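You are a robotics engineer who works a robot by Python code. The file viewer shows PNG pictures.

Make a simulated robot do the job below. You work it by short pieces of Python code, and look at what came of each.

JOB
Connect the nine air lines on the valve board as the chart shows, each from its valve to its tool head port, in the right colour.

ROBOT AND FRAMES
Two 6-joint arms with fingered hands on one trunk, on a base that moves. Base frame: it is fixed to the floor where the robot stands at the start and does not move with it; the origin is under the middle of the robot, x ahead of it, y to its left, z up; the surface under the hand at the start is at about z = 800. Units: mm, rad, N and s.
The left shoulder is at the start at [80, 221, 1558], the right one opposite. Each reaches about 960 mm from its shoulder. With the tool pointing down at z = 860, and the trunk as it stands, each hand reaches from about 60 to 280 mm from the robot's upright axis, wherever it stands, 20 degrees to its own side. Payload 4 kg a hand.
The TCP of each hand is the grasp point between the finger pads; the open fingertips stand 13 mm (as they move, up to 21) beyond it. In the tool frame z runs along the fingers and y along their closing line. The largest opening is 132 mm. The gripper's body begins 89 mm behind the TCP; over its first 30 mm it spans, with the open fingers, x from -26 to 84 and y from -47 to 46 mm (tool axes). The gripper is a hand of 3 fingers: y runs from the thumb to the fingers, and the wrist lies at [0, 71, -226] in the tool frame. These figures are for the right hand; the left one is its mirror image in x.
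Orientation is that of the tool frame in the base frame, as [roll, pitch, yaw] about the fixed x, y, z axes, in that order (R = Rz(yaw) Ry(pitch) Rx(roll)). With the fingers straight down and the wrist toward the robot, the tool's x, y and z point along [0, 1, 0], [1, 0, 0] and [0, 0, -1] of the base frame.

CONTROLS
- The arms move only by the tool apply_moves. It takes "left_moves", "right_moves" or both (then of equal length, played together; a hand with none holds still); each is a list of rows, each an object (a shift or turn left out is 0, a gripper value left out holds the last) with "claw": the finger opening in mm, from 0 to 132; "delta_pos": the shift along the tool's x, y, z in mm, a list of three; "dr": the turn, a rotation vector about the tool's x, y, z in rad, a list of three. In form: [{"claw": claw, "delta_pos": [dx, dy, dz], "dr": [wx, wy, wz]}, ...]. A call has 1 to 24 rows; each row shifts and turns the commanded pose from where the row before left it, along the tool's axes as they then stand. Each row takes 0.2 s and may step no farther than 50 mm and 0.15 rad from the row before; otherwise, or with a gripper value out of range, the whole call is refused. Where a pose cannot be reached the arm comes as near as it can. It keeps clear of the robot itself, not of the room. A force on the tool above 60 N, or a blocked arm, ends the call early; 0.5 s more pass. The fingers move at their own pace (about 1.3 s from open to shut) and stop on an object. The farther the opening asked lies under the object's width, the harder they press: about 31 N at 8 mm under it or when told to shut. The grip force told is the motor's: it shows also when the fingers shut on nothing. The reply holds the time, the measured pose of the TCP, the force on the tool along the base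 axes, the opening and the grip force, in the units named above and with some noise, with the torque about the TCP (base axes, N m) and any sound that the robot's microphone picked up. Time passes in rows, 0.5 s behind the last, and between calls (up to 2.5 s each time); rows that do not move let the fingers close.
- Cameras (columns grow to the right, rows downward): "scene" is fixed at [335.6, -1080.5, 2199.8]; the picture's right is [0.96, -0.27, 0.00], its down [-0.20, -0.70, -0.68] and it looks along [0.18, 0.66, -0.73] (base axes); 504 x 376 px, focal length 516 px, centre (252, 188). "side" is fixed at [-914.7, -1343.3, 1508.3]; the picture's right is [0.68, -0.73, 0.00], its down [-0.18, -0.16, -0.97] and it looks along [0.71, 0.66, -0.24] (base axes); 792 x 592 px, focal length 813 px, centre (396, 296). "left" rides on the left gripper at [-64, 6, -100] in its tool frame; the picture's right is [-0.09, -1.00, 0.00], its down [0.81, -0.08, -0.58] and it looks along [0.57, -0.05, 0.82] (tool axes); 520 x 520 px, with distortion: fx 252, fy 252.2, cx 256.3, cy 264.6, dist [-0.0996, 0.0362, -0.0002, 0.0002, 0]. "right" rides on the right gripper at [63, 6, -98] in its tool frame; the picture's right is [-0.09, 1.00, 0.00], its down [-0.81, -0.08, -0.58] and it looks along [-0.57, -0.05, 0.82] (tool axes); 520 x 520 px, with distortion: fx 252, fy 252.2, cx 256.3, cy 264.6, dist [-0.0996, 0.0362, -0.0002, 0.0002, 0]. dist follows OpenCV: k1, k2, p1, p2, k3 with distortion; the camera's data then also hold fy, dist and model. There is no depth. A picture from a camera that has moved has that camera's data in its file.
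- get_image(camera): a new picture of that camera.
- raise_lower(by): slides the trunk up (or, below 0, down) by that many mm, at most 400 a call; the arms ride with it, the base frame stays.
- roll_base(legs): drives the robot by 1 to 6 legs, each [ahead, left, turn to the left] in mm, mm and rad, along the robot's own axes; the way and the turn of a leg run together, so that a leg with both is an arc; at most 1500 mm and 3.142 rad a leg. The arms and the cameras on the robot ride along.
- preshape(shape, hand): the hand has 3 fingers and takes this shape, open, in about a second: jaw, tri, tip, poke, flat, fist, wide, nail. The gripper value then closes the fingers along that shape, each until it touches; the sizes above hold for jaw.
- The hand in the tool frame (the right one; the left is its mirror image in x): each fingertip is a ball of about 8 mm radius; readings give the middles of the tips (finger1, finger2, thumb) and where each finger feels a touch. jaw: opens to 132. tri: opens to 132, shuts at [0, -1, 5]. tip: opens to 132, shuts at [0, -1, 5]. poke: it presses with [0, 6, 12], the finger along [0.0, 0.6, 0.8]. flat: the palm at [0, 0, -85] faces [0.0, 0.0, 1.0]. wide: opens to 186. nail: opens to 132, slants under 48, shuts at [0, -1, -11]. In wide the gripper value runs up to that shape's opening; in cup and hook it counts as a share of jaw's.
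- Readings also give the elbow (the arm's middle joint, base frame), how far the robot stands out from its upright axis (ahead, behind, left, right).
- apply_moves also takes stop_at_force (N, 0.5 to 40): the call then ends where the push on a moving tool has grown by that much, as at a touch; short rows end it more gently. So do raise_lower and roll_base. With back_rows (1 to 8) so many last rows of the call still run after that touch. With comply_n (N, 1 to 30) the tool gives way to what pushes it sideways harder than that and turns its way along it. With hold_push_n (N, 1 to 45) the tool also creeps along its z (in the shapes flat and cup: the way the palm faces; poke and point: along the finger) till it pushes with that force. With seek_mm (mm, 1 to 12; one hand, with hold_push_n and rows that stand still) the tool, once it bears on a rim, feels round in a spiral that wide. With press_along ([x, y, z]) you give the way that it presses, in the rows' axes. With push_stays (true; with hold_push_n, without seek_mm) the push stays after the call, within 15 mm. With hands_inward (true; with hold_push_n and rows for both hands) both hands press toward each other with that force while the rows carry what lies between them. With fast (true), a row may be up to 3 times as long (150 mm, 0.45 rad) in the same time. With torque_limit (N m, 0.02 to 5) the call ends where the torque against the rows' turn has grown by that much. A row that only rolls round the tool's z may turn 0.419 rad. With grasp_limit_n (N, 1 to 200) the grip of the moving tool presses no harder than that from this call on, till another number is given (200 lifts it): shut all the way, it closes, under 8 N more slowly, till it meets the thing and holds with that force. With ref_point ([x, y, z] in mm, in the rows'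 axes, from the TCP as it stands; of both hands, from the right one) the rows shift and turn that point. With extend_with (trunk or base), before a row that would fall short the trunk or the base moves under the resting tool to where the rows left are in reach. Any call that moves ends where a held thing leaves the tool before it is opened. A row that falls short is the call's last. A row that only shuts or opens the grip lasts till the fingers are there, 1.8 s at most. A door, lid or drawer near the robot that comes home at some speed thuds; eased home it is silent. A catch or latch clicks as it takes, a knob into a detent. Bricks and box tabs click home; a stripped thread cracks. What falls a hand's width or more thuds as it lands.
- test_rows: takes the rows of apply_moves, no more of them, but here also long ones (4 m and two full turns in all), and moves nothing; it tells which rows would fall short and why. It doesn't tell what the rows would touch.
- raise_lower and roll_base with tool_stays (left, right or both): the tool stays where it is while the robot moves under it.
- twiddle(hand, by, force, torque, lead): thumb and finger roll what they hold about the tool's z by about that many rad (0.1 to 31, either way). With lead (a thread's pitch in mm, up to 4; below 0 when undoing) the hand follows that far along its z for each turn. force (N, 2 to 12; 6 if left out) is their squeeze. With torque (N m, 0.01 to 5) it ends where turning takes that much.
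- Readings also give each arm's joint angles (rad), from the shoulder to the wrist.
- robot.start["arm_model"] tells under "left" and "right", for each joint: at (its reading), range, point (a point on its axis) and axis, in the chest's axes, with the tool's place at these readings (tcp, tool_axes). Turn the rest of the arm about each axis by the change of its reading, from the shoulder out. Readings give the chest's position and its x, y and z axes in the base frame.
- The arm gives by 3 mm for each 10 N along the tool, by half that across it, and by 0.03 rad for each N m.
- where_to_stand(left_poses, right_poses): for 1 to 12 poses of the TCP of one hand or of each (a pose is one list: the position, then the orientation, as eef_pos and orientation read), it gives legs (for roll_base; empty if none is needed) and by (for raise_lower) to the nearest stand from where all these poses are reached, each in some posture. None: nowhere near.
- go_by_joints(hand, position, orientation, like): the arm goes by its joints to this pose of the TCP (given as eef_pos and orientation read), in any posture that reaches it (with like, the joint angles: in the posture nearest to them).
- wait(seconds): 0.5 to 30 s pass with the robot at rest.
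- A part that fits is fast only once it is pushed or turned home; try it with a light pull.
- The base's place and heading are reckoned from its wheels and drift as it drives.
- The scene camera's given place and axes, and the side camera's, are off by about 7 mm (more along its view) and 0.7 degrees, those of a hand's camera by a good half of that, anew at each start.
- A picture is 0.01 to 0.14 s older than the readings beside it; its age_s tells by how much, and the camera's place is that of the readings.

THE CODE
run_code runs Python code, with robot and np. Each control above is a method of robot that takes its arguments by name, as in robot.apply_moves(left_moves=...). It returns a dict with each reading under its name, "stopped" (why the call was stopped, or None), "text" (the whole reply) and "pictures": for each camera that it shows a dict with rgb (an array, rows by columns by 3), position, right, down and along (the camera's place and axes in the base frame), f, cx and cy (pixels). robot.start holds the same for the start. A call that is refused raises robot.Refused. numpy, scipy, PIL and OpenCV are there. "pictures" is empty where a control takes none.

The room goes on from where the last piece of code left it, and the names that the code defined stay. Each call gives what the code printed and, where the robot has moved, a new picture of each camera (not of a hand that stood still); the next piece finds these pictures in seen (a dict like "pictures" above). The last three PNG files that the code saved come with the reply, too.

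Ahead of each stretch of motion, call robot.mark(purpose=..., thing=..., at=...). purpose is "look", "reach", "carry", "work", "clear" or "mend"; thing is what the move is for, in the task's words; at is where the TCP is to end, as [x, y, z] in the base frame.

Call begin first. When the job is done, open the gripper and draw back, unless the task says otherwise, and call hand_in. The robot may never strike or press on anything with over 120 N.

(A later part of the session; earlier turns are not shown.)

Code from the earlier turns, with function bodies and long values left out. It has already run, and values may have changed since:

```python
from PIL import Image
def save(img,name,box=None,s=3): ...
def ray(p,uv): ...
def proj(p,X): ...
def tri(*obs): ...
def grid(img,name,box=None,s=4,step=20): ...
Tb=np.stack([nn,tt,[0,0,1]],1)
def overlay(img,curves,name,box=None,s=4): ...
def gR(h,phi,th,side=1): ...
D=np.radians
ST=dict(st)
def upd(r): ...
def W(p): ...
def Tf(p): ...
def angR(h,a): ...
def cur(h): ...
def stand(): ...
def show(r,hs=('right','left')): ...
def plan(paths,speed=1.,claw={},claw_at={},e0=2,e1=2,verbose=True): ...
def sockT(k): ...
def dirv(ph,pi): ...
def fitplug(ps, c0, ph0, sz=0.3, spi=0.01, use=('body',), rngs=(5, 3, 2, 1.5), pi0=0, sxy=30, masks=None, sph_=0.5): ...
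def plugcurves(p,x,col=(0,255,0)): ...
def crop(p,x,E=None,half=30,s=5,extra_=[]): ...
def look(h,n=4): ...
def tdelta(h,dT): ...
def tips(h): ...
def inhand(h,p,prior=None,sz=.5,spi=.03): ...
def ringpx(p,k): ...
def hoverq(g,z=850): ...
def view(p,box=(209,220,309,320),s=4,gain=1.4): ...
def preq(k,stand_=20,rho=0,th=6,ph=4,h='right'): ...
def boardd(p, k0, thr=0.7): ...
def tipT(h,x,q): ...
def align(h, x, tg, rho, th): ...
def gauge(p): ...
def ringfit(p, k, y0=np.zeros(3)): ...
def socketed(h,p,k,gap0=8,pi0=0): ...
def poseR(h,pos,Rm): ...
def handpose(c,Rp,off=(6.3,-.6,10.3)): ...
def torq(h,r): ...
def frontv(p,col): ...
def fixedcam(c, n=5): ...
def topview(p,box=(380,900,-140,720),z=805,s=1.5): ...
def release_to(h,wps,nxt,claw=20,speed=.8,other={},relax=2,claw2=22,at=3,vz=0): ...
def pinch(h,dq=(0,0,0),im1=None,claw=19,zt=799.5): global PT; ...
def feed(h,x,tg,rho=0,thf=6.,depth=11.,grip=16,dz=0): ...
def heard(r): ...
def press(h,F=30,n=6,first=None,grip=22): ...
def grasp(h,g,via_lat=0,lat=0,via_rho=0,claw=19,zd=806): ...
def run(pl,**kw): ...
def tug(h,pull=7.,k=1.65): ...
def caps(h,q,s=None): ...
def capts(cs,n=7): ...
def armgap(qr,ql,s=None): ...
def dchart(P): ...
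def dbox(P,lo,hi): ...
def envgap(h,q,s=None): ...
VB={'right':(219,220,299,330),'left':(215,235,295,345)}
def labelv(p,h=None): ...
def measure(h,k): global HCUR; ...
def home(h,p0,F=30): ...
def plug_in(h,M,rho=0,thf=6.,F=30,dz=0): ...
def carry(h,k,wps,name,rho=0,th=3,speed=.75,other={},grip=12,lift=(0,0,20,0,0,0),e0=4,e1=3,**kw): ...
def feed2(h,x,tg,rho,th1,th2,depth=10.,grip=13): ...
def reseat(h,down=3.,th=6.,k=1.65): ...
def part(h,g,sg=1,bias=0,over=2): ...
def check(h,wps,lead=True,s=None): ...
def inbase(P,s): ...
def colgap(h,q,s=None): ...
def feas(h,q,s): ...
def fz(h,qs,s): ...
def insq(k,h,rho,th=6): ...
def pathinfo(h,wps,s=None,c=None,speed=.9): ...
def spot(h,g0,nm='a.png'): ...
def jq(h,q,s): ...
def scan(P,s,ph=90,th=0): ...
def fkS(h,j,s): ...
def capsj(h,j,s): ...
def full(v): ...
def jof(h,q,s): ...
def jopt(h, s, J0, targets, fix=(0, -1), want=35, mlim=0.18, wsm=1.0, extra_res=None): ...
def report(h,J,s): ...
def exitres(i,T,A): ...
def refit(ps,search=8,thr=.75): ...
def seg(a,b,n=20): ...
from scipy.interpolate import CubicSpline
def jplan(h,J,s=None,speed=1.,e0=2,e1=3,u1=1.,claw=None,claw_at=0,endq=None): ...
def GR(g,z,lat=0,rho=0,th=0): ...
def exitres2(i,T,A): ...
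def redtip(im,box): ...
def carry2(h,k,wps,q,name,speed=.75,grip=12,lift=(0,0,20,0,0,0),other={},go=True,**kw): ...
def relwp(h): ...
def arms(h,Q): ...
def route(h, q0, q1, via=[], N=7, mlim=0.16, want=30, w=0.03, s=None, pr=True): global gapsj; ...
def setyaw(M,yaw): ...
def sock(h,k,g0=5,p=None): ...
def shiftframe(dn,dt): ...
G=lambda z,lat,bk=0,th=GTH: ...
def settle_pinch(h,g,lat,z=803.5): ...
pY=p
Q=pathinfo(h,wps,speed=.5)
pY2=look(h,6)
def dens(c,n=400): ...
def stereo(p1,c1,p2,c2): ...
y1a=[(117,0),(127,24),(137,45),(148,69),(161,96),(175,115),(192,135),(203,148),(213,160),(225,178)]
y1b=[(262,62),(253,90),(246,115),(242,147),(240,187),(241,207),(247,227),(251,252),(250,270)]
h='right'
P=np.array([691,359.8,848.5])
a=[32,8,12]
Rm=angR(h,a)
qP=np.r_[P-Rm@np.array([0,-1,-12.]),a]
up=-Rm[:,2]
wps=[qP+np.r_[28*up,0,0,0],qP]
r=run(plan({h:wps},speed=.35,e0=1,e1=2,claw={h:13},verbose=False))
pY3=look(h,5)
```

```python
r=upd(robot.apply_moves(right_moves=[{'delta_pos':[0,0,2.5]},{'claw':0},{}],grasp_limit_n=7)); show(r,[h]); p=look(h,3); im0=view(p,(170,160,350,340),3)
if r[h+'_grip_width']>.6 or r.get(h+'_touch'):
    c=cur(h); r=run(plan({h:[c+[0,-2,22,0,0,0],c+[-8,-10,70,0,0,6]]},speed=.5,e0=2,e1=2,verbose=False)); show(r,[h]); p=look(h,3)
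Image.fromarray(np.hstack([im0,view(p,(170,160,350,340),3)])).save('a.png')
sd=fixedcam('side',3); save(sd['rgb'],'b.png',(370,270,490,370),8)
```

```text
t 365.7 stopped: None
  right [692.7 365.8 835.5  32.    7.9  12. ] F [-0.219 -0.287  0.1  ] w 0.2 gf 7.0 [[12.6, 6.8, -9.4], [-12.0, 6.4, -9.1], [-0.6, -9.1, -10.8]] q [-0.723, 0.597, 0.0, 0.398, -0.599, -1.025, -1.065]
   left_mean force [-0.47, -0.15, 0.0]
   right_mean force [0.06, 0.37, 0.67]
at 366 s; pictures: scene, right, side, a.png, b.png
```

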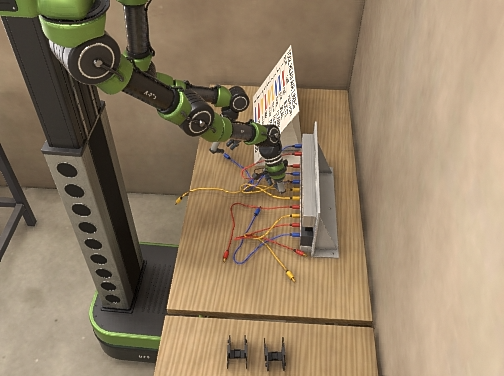

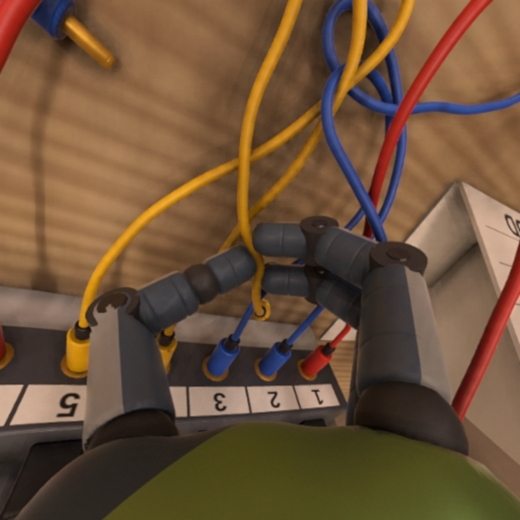

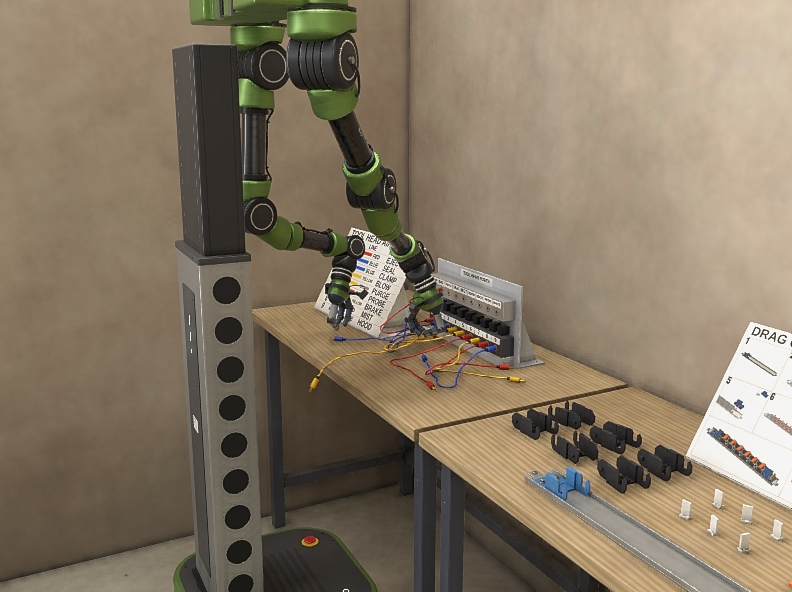

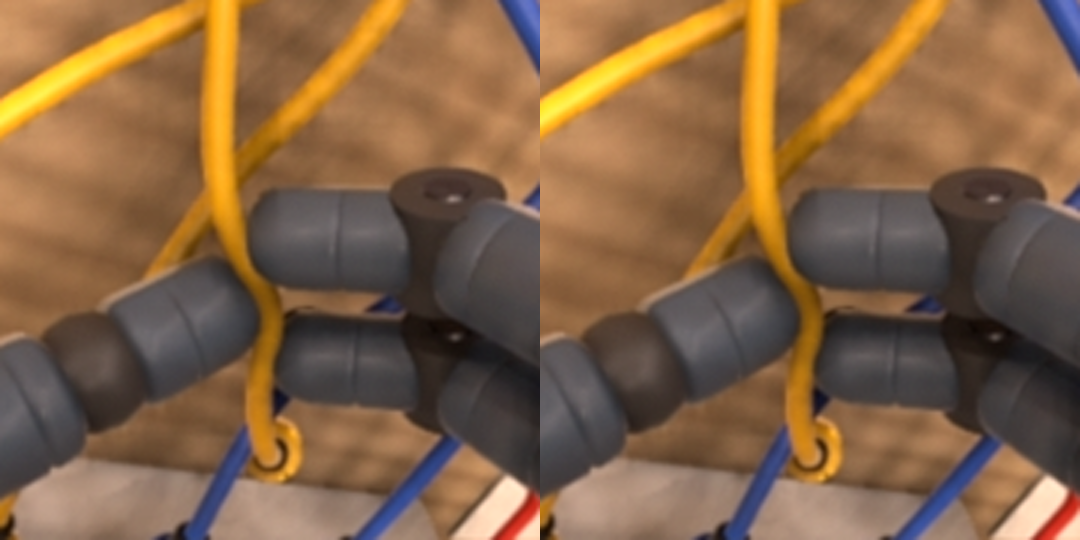

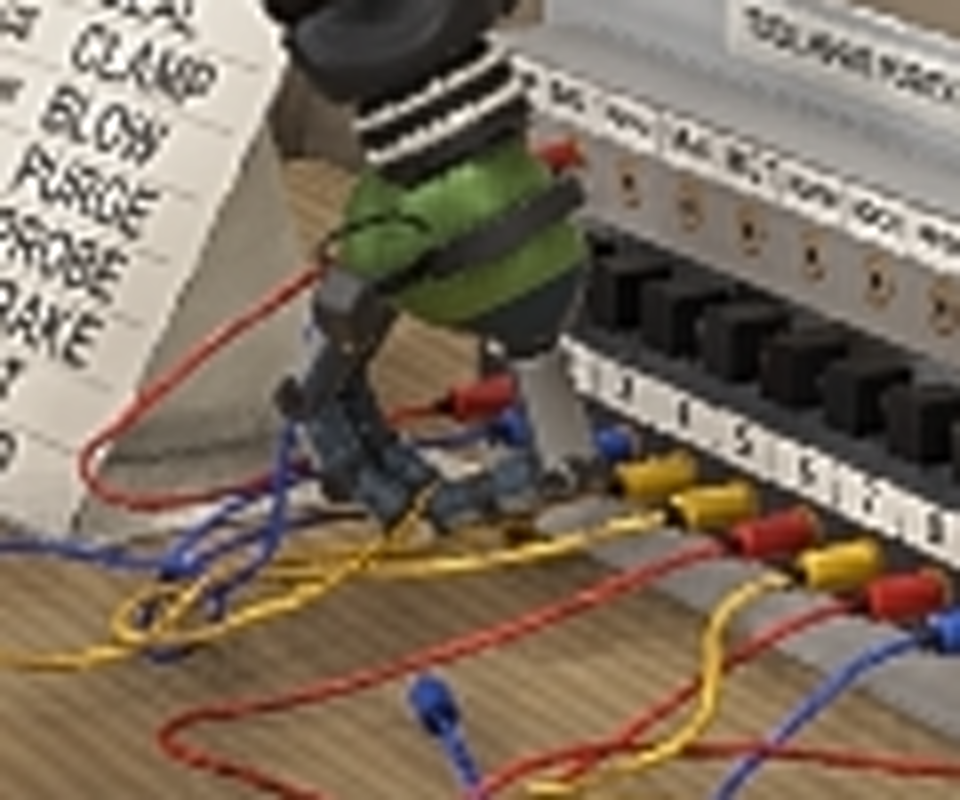

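```python
c=cur(h); wps=[c+[0,-2,24,0,0,0],c+[-10,-12,72,-6,0,6]]
robot.mark(purpose='mend',thing='dropped yellow line of valve 5',at=W(wps[-1][:3]).tolist())
r=run(plan({h:wps},speed=.5,e0=2,e1=2,verbose=False)); show(r,[h]); p=look(h,3)
sd=fixedcam('side',3); save(sd['rgb'],'b.png',(370,270,490,370),8); sc=fixedcam('scene',3); Image.fromarray(topview(sc,(320,830,-60,700),s=1.6)).save('a.png')
```

```text
t 367.5 stopped: None
  right [683.3 353.8 905.2  26.4   8.3  17.9] F [-0.435 -0.889 -0.9  ] w 0.2 gf 6.6 [[12.6, 6.8, -9.4], [-12.0, 6.4, -9.1], [-0.1, -7.9, -12.0]] q [-0.672, 0.337, 0.0, 1.068, -0.412, -1.372, -1.257]
at 368 s; pictures: scene, right, side, b.png, a.png
```

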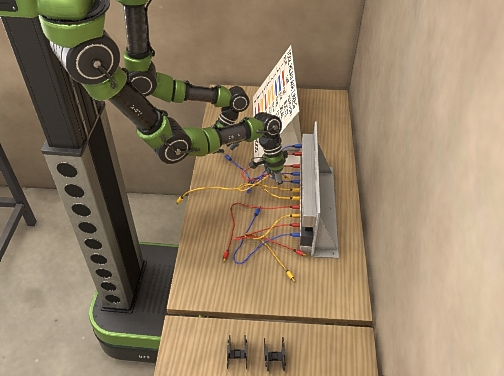

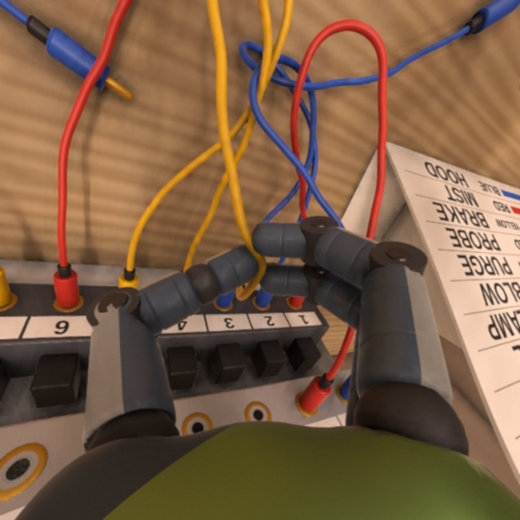

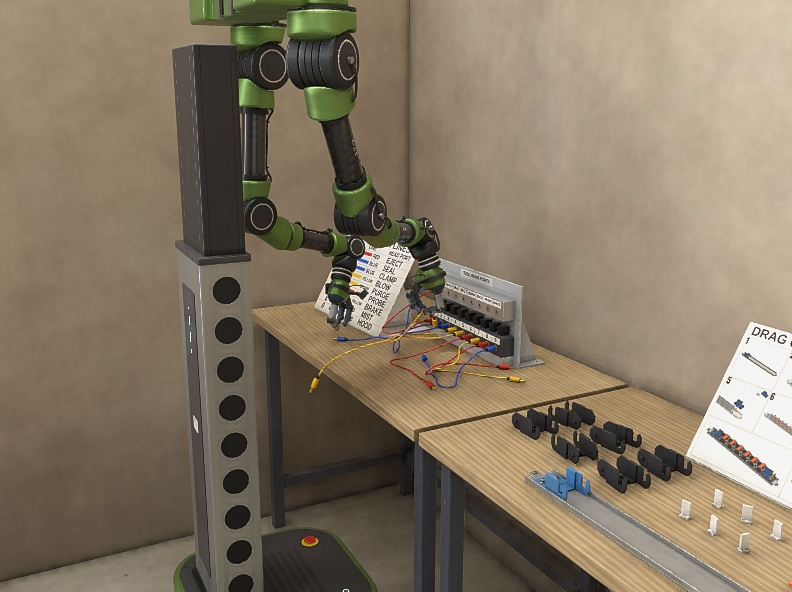

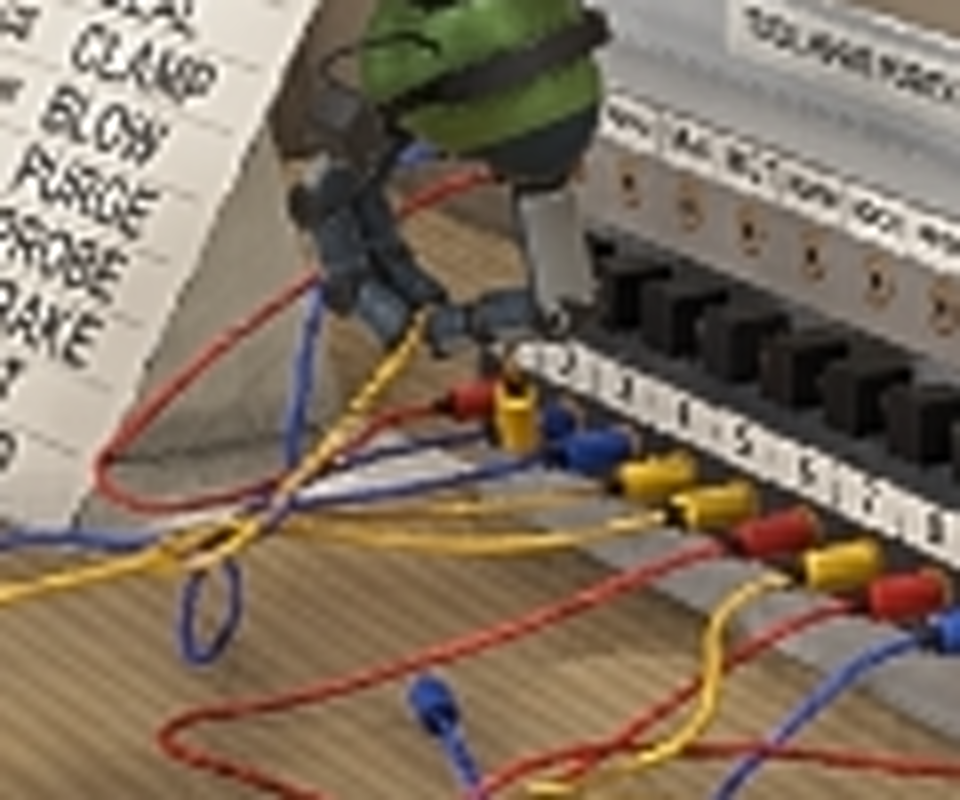

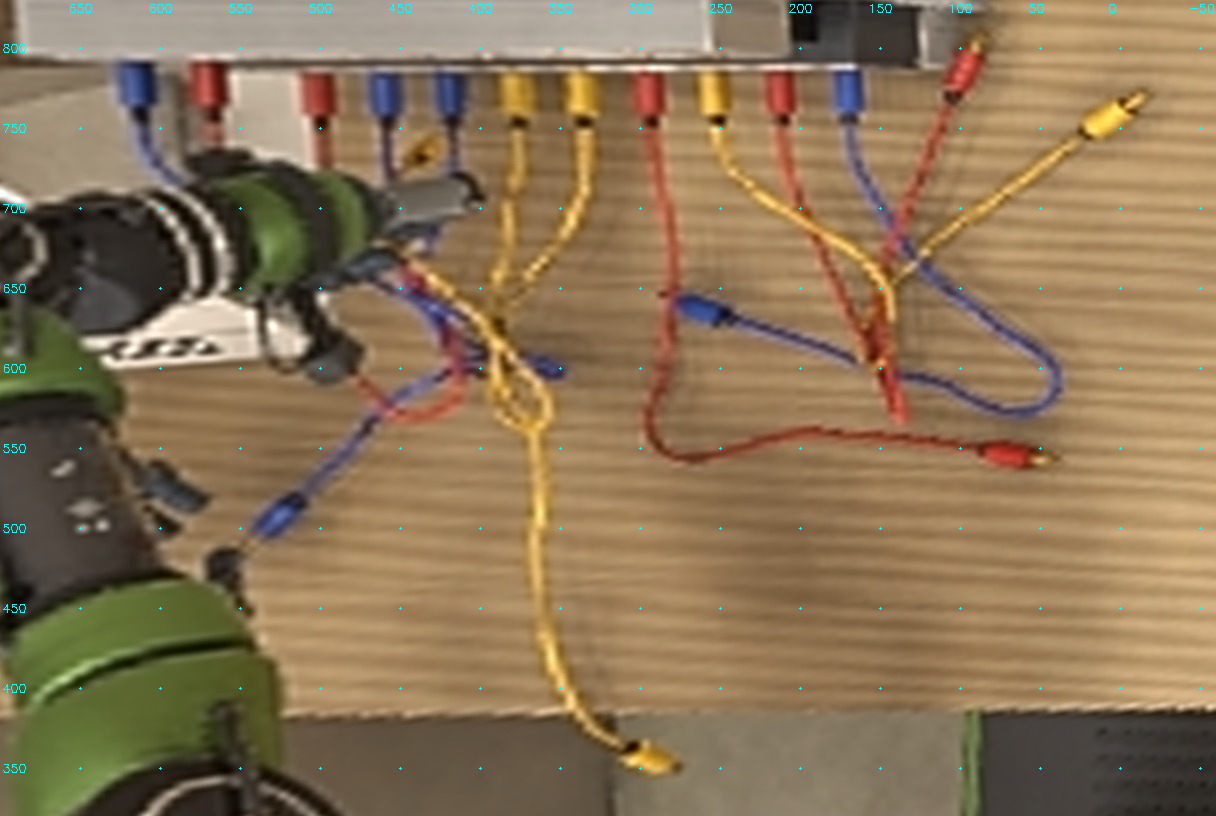

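```python
wps=[np.array(w,float) for w in([640,295,920,-25,12,22],[562,238,905,-78,18,24],[497,220,872,-113,22,14],[505,243,835,-115,16,5],[515,266,808,-115,8,0])]
Q=pathinfo(h,wps,speed=.8); print(arms(h,Q))
```

```text
margin [0.62, 0.58, 0.53, 0.48, 0.44, 0.39, 0.36, 0.32, 0.29, 0.26, 0.23, 0.21, 0.2, 0.18, 0.17, 0.16, 0.15, 0.15, 0.15, 0.14, 0.14, 0.14, 0.15, 0.17, 0.23, 0.3, 0.35, 0.38]
env [65, 73, 84, 96, 101, 105, 109, 113, 116, 120, 125, 131, 137, 144, 151, 159, 166, 174, 183, 192, 200, 209, 210, 190, 167, 149, 141, 138]
col [163, 163, 162, 158, 151, 145, 139, 133, 129, 124, 120, 117, 114, 112, 110, 109, 109, 108, 108, 108, 108, 109, 111, 116, 127, 139, 146, 150]
(108, 'cam', 'cam')
at 368 s; pictures: none, as the robot has not moved
```

```python
robot.mark(purpose='mend',thing='dropped yellow line of valve 5 back onto the table',at=W(wps[-1][:3]).tolist())
r=run(plan({h:wps},speed=.85,e0=2,e1=3,verbose=False)); show(r,[h]); p=look(h,3)
sd=fixedcam('side',3); save(sd['rgb'],'b.png',(330,300,470,410),7); Image.fromarray(topview(p,(400,620,120,400),z=806,s=3)).save('a.png')
```

```text
t 374.2 stopped: None
  right [ 510.6  265.5  806.3 -114.9    8.1    0.1] F [ 0.671 -0.721  0.   ] w 0.2 gf 6.8 [[12.2, 5.0, -9.6], [-12.0, 7.4, -11.2], [-0.1, -7.9, -12.0]] q [-0.621, 0.176, 0.0, 0.946, 0.511, -1.628, 0.96]
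at 375 s; pictures: scene, right, side, b.png, a.png
```

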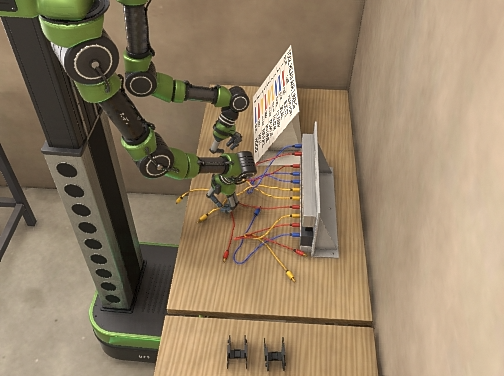

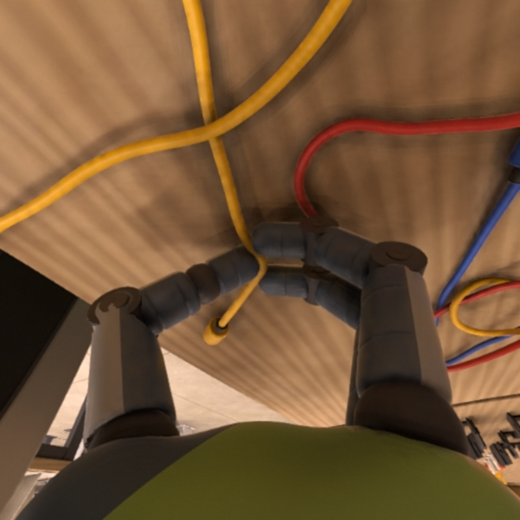

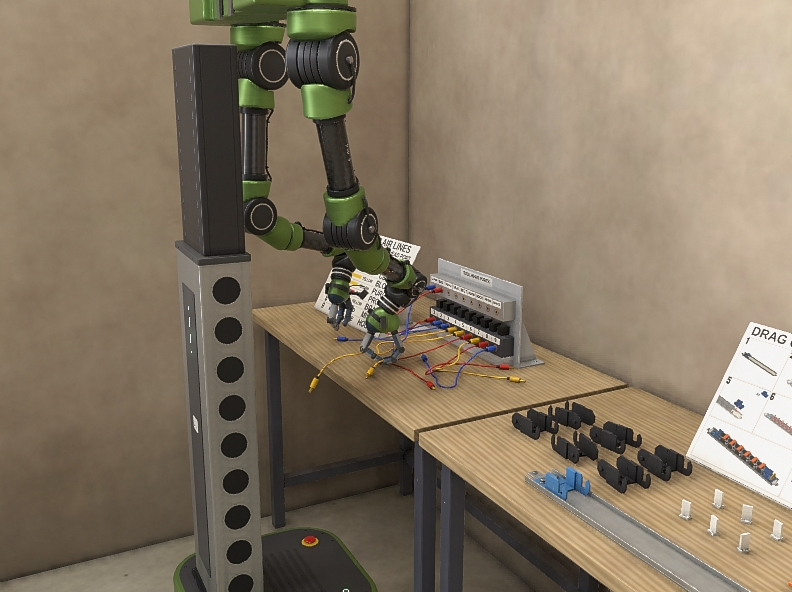

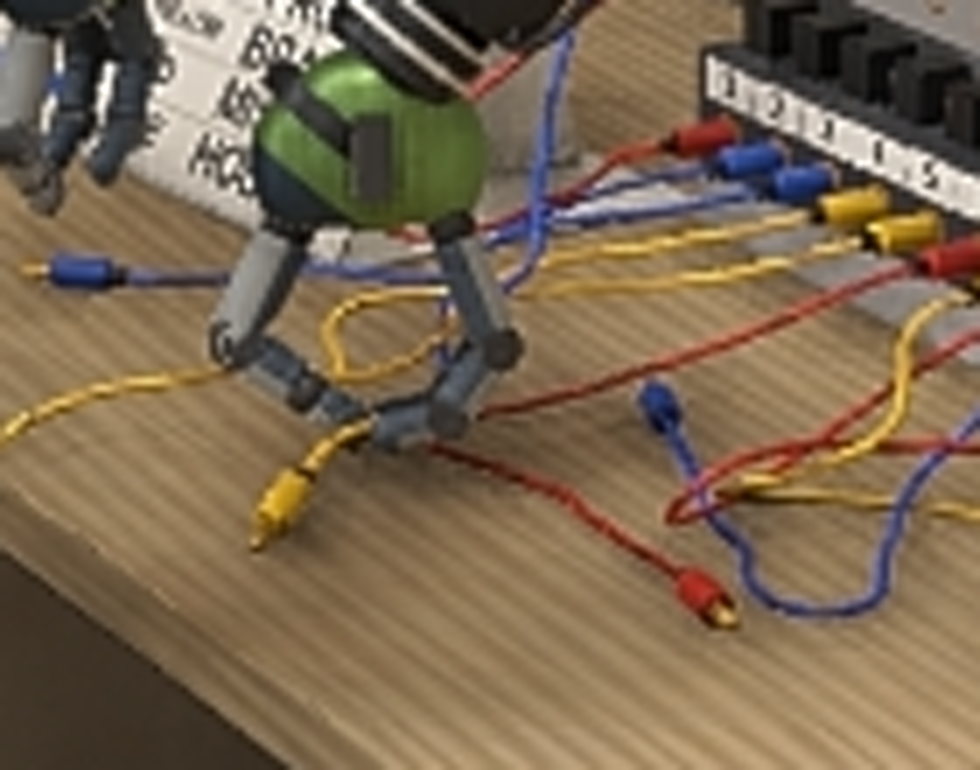

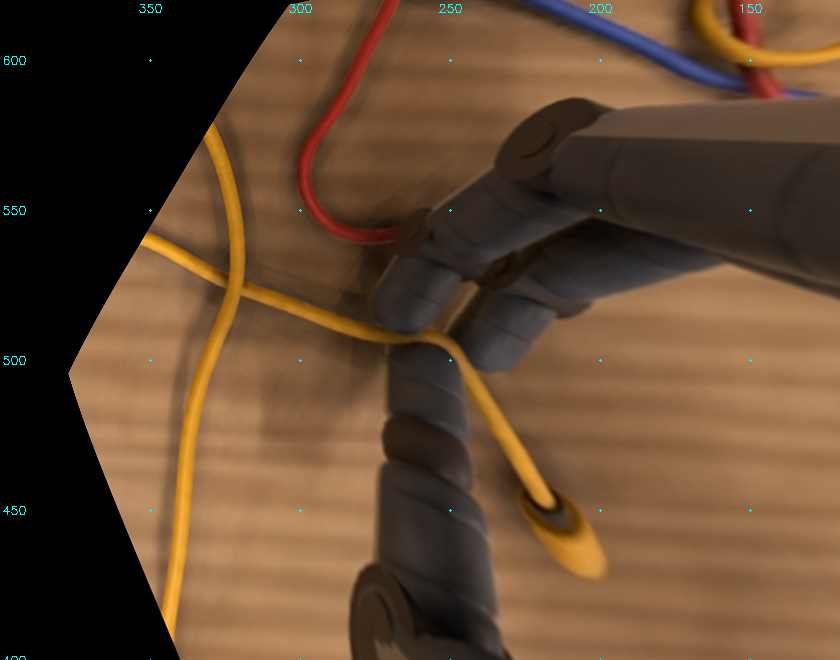

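```python
c=cur(h); gY=(452,212,-138)
r=upd(robot.apply_moves(right_moves=[{'claw':20}]))
wps=[c+[-3,-4,20,-3,-2,0],hoverq(gY,840)]; Q=pathinfo(h,wps,speed=.6)
robot.mark(purpose='reach',thing='free plug of valve 5 yellow line',at=W(hoverq(gY,798)[:3]).tolist())
r=run(plan({h:wps},speed=.6,claw={h:22},verbose=False)); show(r,[h]); g,p=spot(h,gY)
```

```text
margin [0.35, 0.33, 0.34, 0.37, 0.4, 0.42, 0.43]
env [147, 156, 170, 186, 204, 216, 222]
col [140, 131, 121, 113, 107, 104, 103]
t 378.2 stopped: None
  right [ 460.2  218.3  841.5 -137.9    4.4    0.1] F [ 0.062  0.127 -0.1  ] w 22.1 gf 0.0 [[12.5, 18.9, -10.5], [-11.5, 18.7, -10.9], [-0.6, -19.6, -11.9]] q [-0.497, -0.168, 0.0, 1.454, 0.646, -1.578, 1.227]
hand [ 460.5  218.5  841.4 -138.     4.3   -0.1] plug [ 453.6  215.1  807.  -161.7] 0.25 73
at 378 s; pictures: scene, right, side, a.png
```

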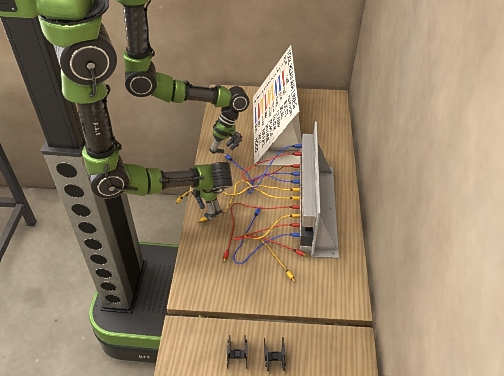

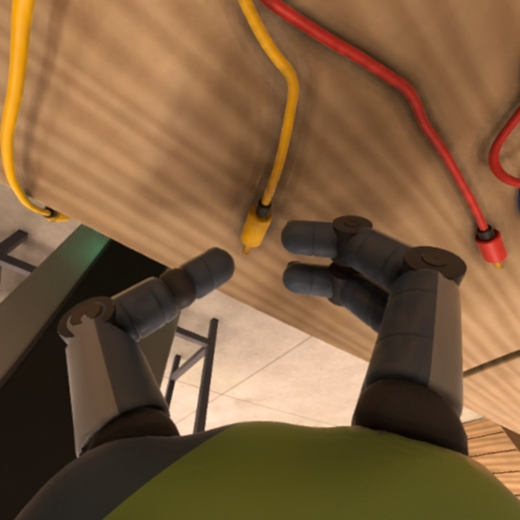

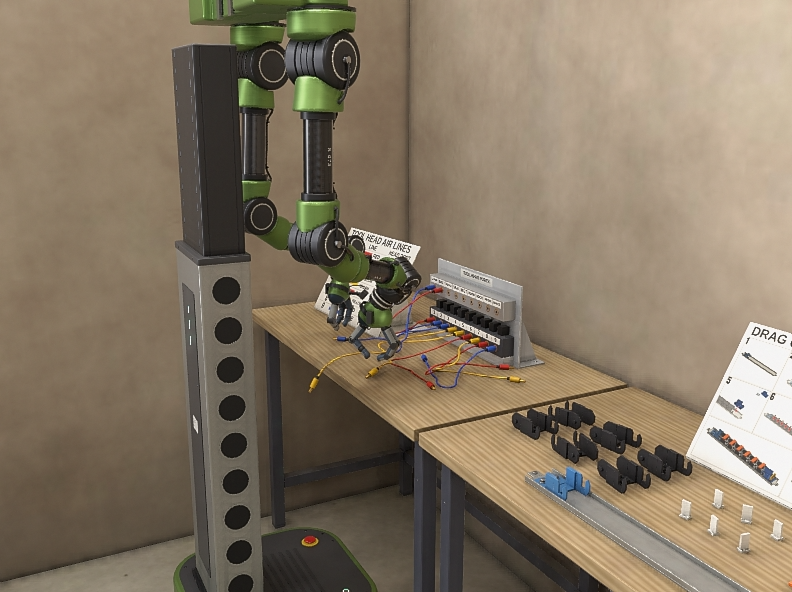

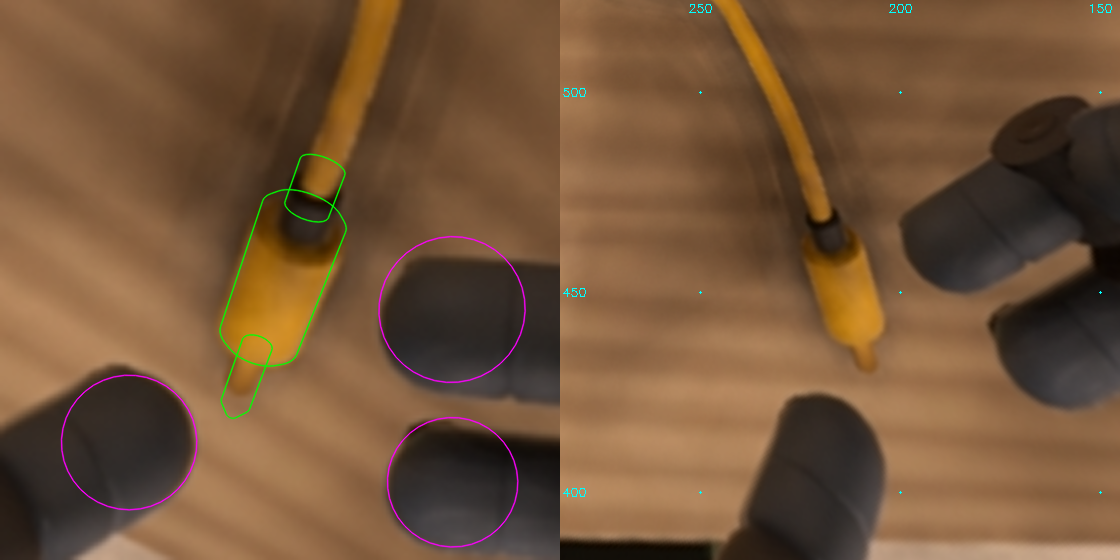

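```python
def fit3(ps,g,pi0=-17,z0=811):
    yaw=np.arctan2(Tb[1,0],Tb[0,0])
    x,er,E=fitplug(ps,W([g[0],g[1],z0]),D(g[3])+yaw,sz=3,spi=.3,pi0=D(pi0),use=('body','pin'),rngs=(5,3,2,1.5))
    return np.r_[Tf(x[:3]),np.degrees(x[3]-yaw),np.degrees(x[4])],x,er
p=look(h,8)
for pi0,z0 in((-17,811),(-25,814),(-10,809)):
    g3,x,er=fit3([p],g+[2,1,0,0],pi0,z0); d=dirv(D(g3[3]),D(g3[4])); print(g3.round(1),round(er,2),'tip z',(g3[2]+28.6*d[2]).round(1),'front edge z',(g3[2]+13*d[2]-7*np.cos(D(g3[4]))).round(1))
    if pi0==-17: keep=(g3,x)
g3,x=keep; Image.fromarray(crop(p,x,half=60,s=6)).save('a.png')
```

```text
[ 453.4  215.3  808.  -160.   -13.8] 0.22 tip z 801.2 front edge z 798.1
[ 453.5  215.3  808.2 -160.   -13.9] 0.22 tip z 801.3 front edge z 798.3
[ 453.3  215.2  807.9 -160.   -13.7] 0.23 tip z 801.1 front edge z 798.0
at 378 s; pictures: a.png
```

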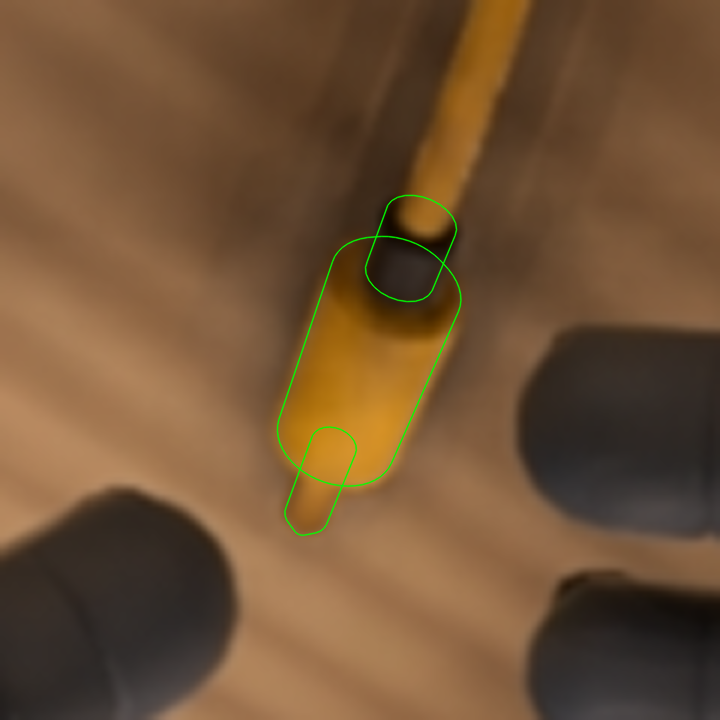

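```python
def pinch2(h,q,claw=19):
    c=cur(h); d=q[:3]-c[:3]+[0,0,1.3]
    rows=[{'delta_pos':tdelta(h,d*[1,1,.5]),'claw':claw},{'delta_pos':tdelta(h,d*[0,0,.3])},{'delta_pos':tdelta(h,d*[0,0,.2])}]
    r=upd(robot.apply_moves(**{h+'_moves':rows+[{}]*3},hold_push_n=4)); print('stand',cur(h).round(1),'F',r[h+'_wrist_force'],r.get(h+'_touch'))
    if cur(h)[2]>q[2]+3.5 or r['stopped']: print('NOT DOWN'); return False
    r=upd(robot.apply_moves(**{h+'_moves':[{'claw':0},{}]},hold_push_n=4,grasp_limit_n=8))
    global PT; PT=look(h); print('shut',cur(h).round(1),'w',r[h+'_grip_width'],'gf',r[h+'_gripper_force'],r[h+'_fingertips'],r.get(h+'_touch'),r['stopped']); return 7<r[h+'_grip_width']<12
def tiltq(h,g3,zc,th,fw=6.7,up=9.3,lat=.5):
    a=[g3[3],th,0]; G=angR(h,a)@gR(h,0,0).T; return np.r_[np.array([g3[0],g3[1],zc])-G@np.array([fw,-lat,up]),a]
qg=tiltq(h,g3+[.6,.3,0,0,0],809.7,-11); print(qg.round(1),feas(h,qg,stand()))
r=run(plan({h:[qg+[0,0,22,3,3,0],qg+[0,0,6.5,0,0,0]]},speed=.5,e0=1,e1=2,verbose=False)); p2=look(h,6)
g4,x,er=fit3([p2],g3,-15,809); print(cur(h).round(1),g4.round(1),er)
im1=crop(p2,x,half=50,s=4,extra_=tips(h)); Image.fromarray(im1).save('a.png')
```

```text
[ 462.   218.   801.8 -160.   -11.     0. ] (np.float64(0.83), 258, 104)
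[ 460.3  217.4  807.8 -160.1  -11.    -0. ] [ 455.2  215.9  811.3 -159.6  -16.2] 0.24938567652526172
at 381 s; pictures: scene, right, side, a.png
```

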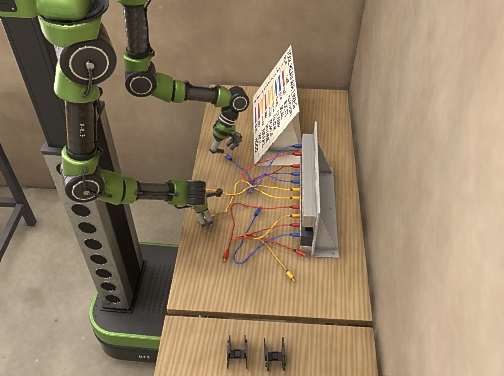

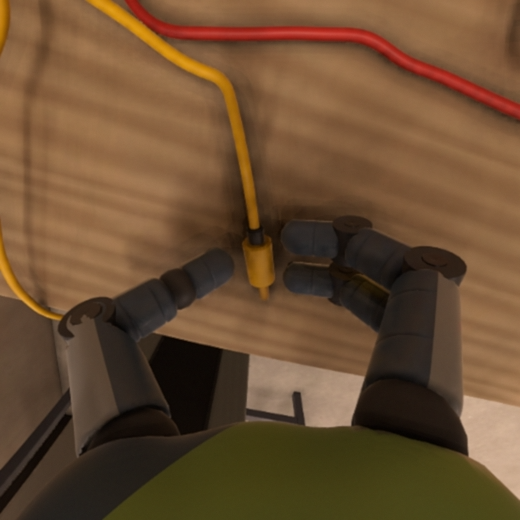

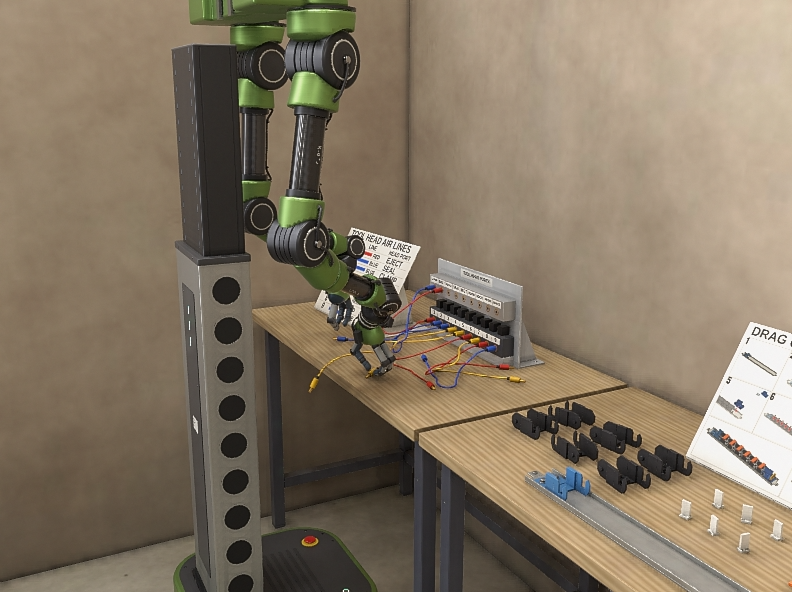

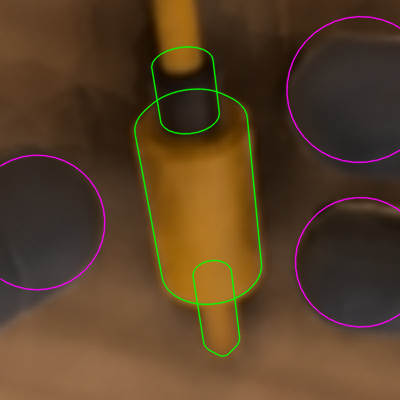

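```python
qg=tiltq(h,g4+[-.7,-.2,0,0,0],809.9,-11); print(qg.round(1)); ok=pinch2(h,qg); print(ok)
Image.fromarray(np.hstack([im1,view(PT)])).save('a.png')
x,er,qc,pts=inhand(h,PT,prior=np.array([7.,-1,8.5,D(-2),D(-4)]),sz=.8,spi=.05); print(x[:3].round(1),np.degrees(x[3:]).round(1),er)
```

```text
[ 462.5  218.2  802.  -159.6  -11.     0. ]
stand [ 463.3  217.9  799.6 -160.   -11.1    0.1] F [0.6, -0.1, 3.3] [None, [-16.1, 12.1, -3.9], [-5.2, -16.2, -2.2]]
shut [ 462.9  217.7  799.9 -160.2  -11.1    0.1] w 9.8 gf 8.1 [[12.0, 12.0, -11.4], [-12.5, 13.0, -12.0], [0.3, -12.5, -12.8]] [[10.8, 5.5, -10.1], [-14.1, 8.9, -7.3], [-0.5, -6.7, -10.0]] None
True
[ 7.1 -0.1 11.5] [-4.1 -0.4] 0.24467580678313444
at 383 s; pictures: scene, right, side, a.png
```

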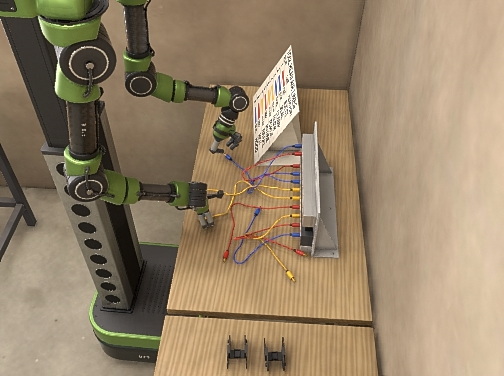

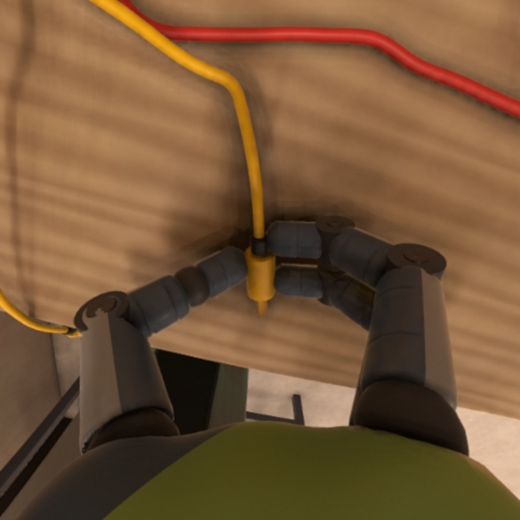

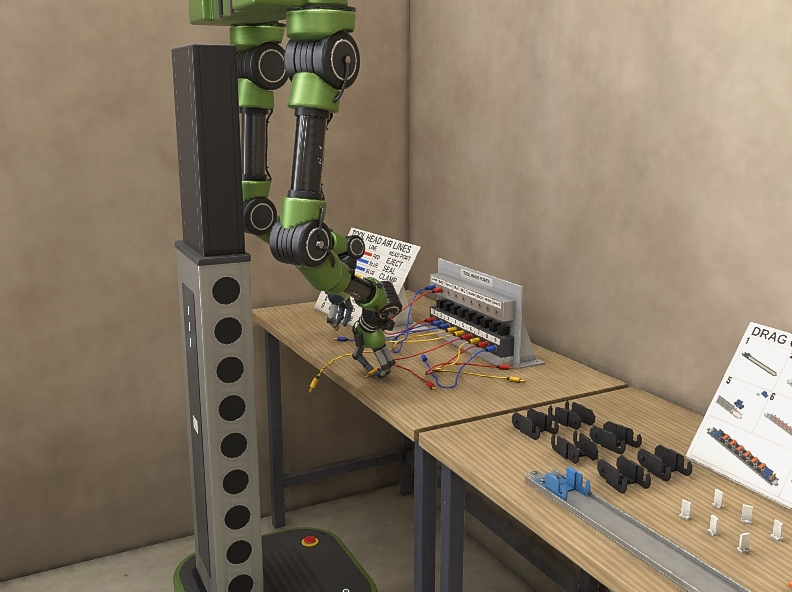

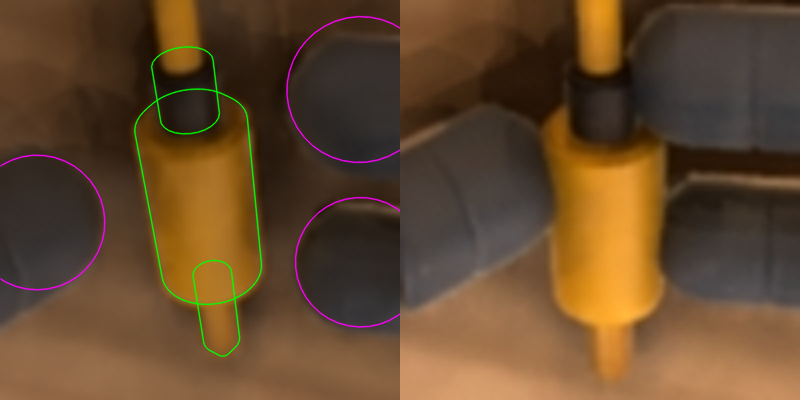

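```python
ZIN={'right':8.5,'left':8.8}
def measure(h,k):
    global HCUR; HCUR=h
    p=look(h); sg=1 if h=='right' else -1
    x,er,qc,pts=inhand(h,p,prior=np.array([7.,-1 if sg>0 else -1.5,ZIN[h],D(-3.5*sg),D(-2.5)]),sz=.15,spi=.02)
    xf=inhand(h,p,prior=x,sz=1.5,spi=.05)[0]
    y,dd=boardd(p,k); c=cur(h); tip=tipT(h,x,c); tg=sockT(k)+y
    print('pose',c.round(1),'plug in hand',x[:3].round(1),np.degrees(x[3:]).round(1),round(er,2),len(pts),'free fit',xf[:3].round(1),np.degrees(xf[3:]).round(1),'board',y.round(1),{k:float(v) for k,v in dd.items()},'tip-socket',(tip-tg).round(1),'touch',ST.get(h+'_touch'))
    ring=proj(p,np.array([W(tg+[0,9.5*np.cos(a),9.5*np.sin(a)]) for a in np.linspace(0,6.29,30)])); o=0 if sg>0 else 15
    Image.fromarray(np.hstack([view(PT,(215,215+o,305,375+o),3,1.3),view(p,(215,215+o,305,375+o),3,1.3),overlay(np.clip(p['rgb']*1.3,0,255).astype(np.uint8),plugcurves(qc,x)+pts+[(ring,(0,255,255))],None,(200,215+o,320,375+o),3)])).save('a.png')
    return x,tg,p
ZIN['right']=11.4
c=cur('right'); qv=preq('u3',rho=22,th=2,h='right')+[-1,-1,-1,0,0,0]; q0=c+[1,0,18,0,0,0]
wps=route('right',q0,qv,[(.28,(492,262,872)),(.52,(545,318,930)),(.78,(640,355,962))],w=.05)
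M=carry2('right','u3',wps[:-1],qv,'valve 5 yellow line to port PURGE',speed=.9,grip=8,lift=(1,0,18,0,0,0))
```

```text
[[ 479  242  850 -127  -19    7]
 [ 502  275  887  -97  -23   15]
 [ 541  313  927  -70  -24   24]
 [ 597  341  954  -45  -18   29]
 [ 662  361  959  -21   -8   29]
 [ 726  374  942    4    2   22]]
margin [0.81, 0.8, 0.81, 0.77, 0.72, 0.66, 0.61, 0.55, 0.49, 0.44, 0.38, 0.34, 0.29, 0.25, 0.21, 0.19, 0.17, 0.16, 0.16, 0.19, 0.24, 0.31, 0.38, 0.44, 0.47]
env [257, 257, 261, 265, 262, 256, 249, 242, 234, 227, 219, 210, 201, 190, 179, 167, 153, 138, 120, 104, 88, 71, 55, 45, 40]
col [105, 106, 106, 106, 106, 106, 105, 105, 104, 104, 104, 104, 105, 107, 111, 117, 125, 138, 154, 164, 166, 168, 171, 172, 173]
arms (106, 'f2', 'cam')
w 8.4 gf 6.4 F [0.7, 0.2, 0.3] None
pose [725.  373.9 941.4   3.8   2.2  22. ] plug in hand [ 7.7 -0.7 11.4] [-4.7 -2.5] 0.59 73 free fit [ 4.3 -0.5 15.4] [-4.2 -4.3] board [-2.1  0.4  0.4] {'u3': 0.94, 'u4': 0.96, 'u6': 0.9} tip-socket [-19.7  -3.3   0.6] touch [[10.5, 4.1, -10.9], [-11.1, 7.3, -10.5], [-0.2, -6.1, -12.0]]
at 390 s; pictures: scene, right, side, a.png
```

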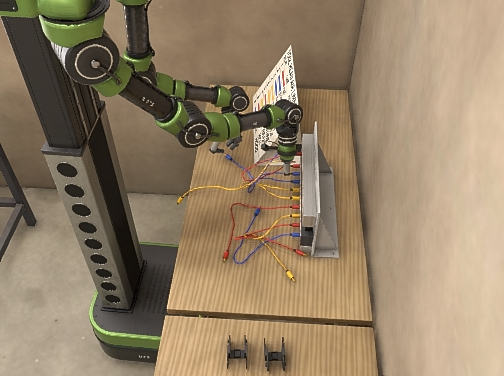

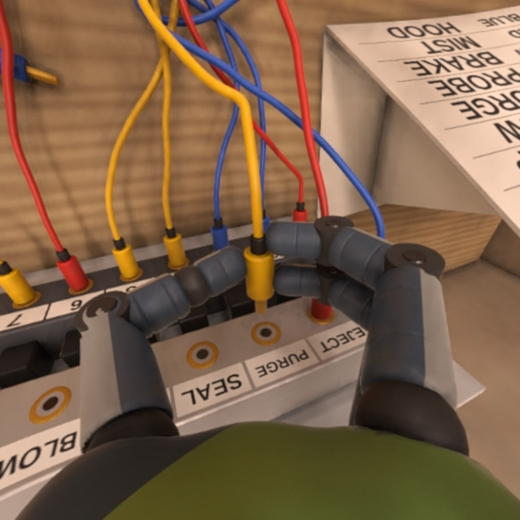

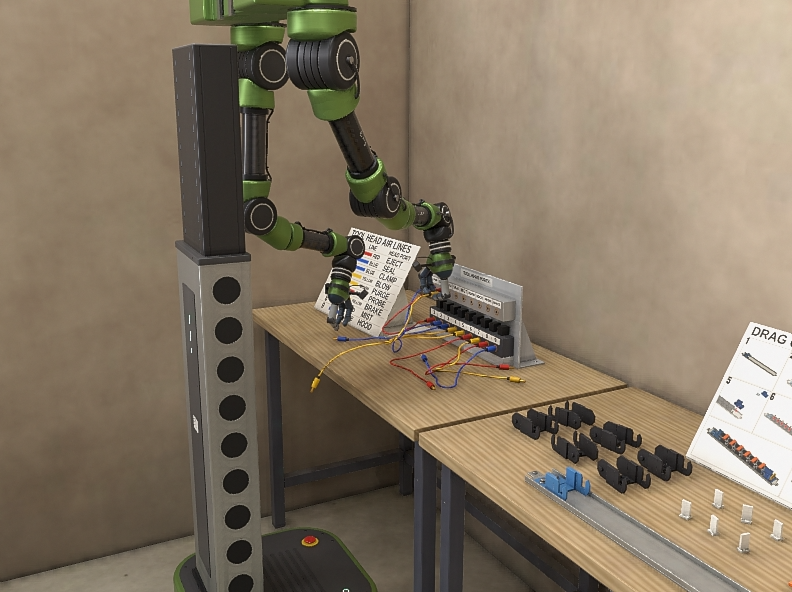

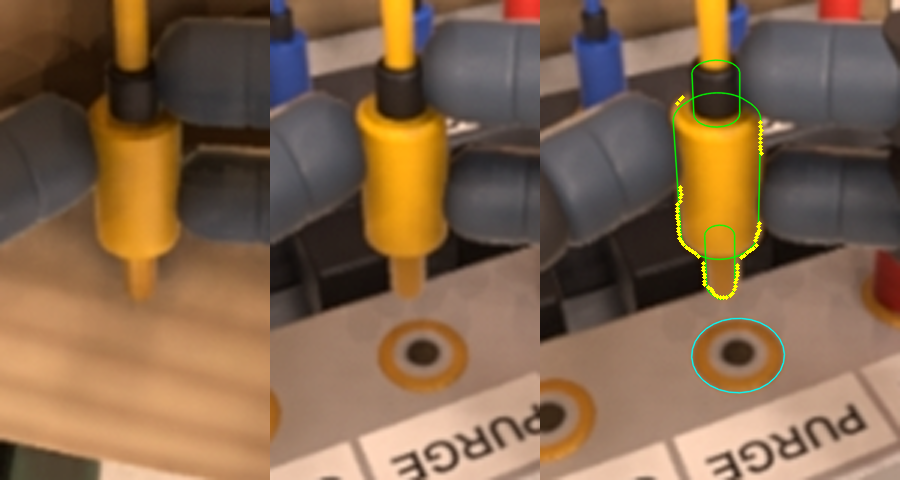

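```python
def plug_in(h,M,rho=0,thf=None,F=32,dz=0,grip=8,depth=11.):
    x=M[0]; thf=float(np.clip(-np.degrees(x[4]),2,6)) if thf is None else thf
    r,p=feed(h,x,M[1],rho=rho,thf=thf,dz=dz,grip=grip,depth=depth); Ft=Tb.T@np.array(r[h+'_wrist_force']); adv=cur(h)[0]-(M[1][0]-x[0]-28.6)
    print('depth',round(adv,1),heard(r))
    if r['stopped'] or (Ft[0]<-8.5 and adv<9) or np.abs(Ft[1:]).max()>4 or adv<5.5 or r[h+'_grip_width']<6.6:
        Image.fromarray(np.hstack([view(q_,VB[h],5,1.5) for q_ in(M[2],p)])).save('a.png'); print('CHECK'); return r
    return home(h,p,F)
r=plug_in('right',M,rho=22)
```

```text
fed [754.7 376.  938.6   5.2   4.2  21.8] aim [755.9 376.9 939.5   5.    4.4  21.7] F [-2.7 -0.6 -0.3] [ 0.01 -0.03  0.01] w 9.0 gf 7.9 [[9.4, 5.7, -11.0], [-11.3, 6.8, -11.3], [-0.1, -6.4, -11.7]] None
depth 10.2 []
pressed [763.6 375.2 935.7   5.4   4.   21.5] F [-32.7   0.7   5. ] [-0.01 -0.44 -0.03] w 8.7 gf 22.0 [[8.7, 7.7, -11.7], [-12.2, 7.8, -12.2], [-0.2, -3.9, -13.3]] None ['heard: snap'] label 329.9
tug 24.1 [759.5 375.3 936.6   5.3   4.3  21.9] moved -4.1 F [ 9.2  0.3 -2.2] w 8.6 gf 22.5 None [] label 306.2
at 396 s; pictures: scene, right, side, a.png
```

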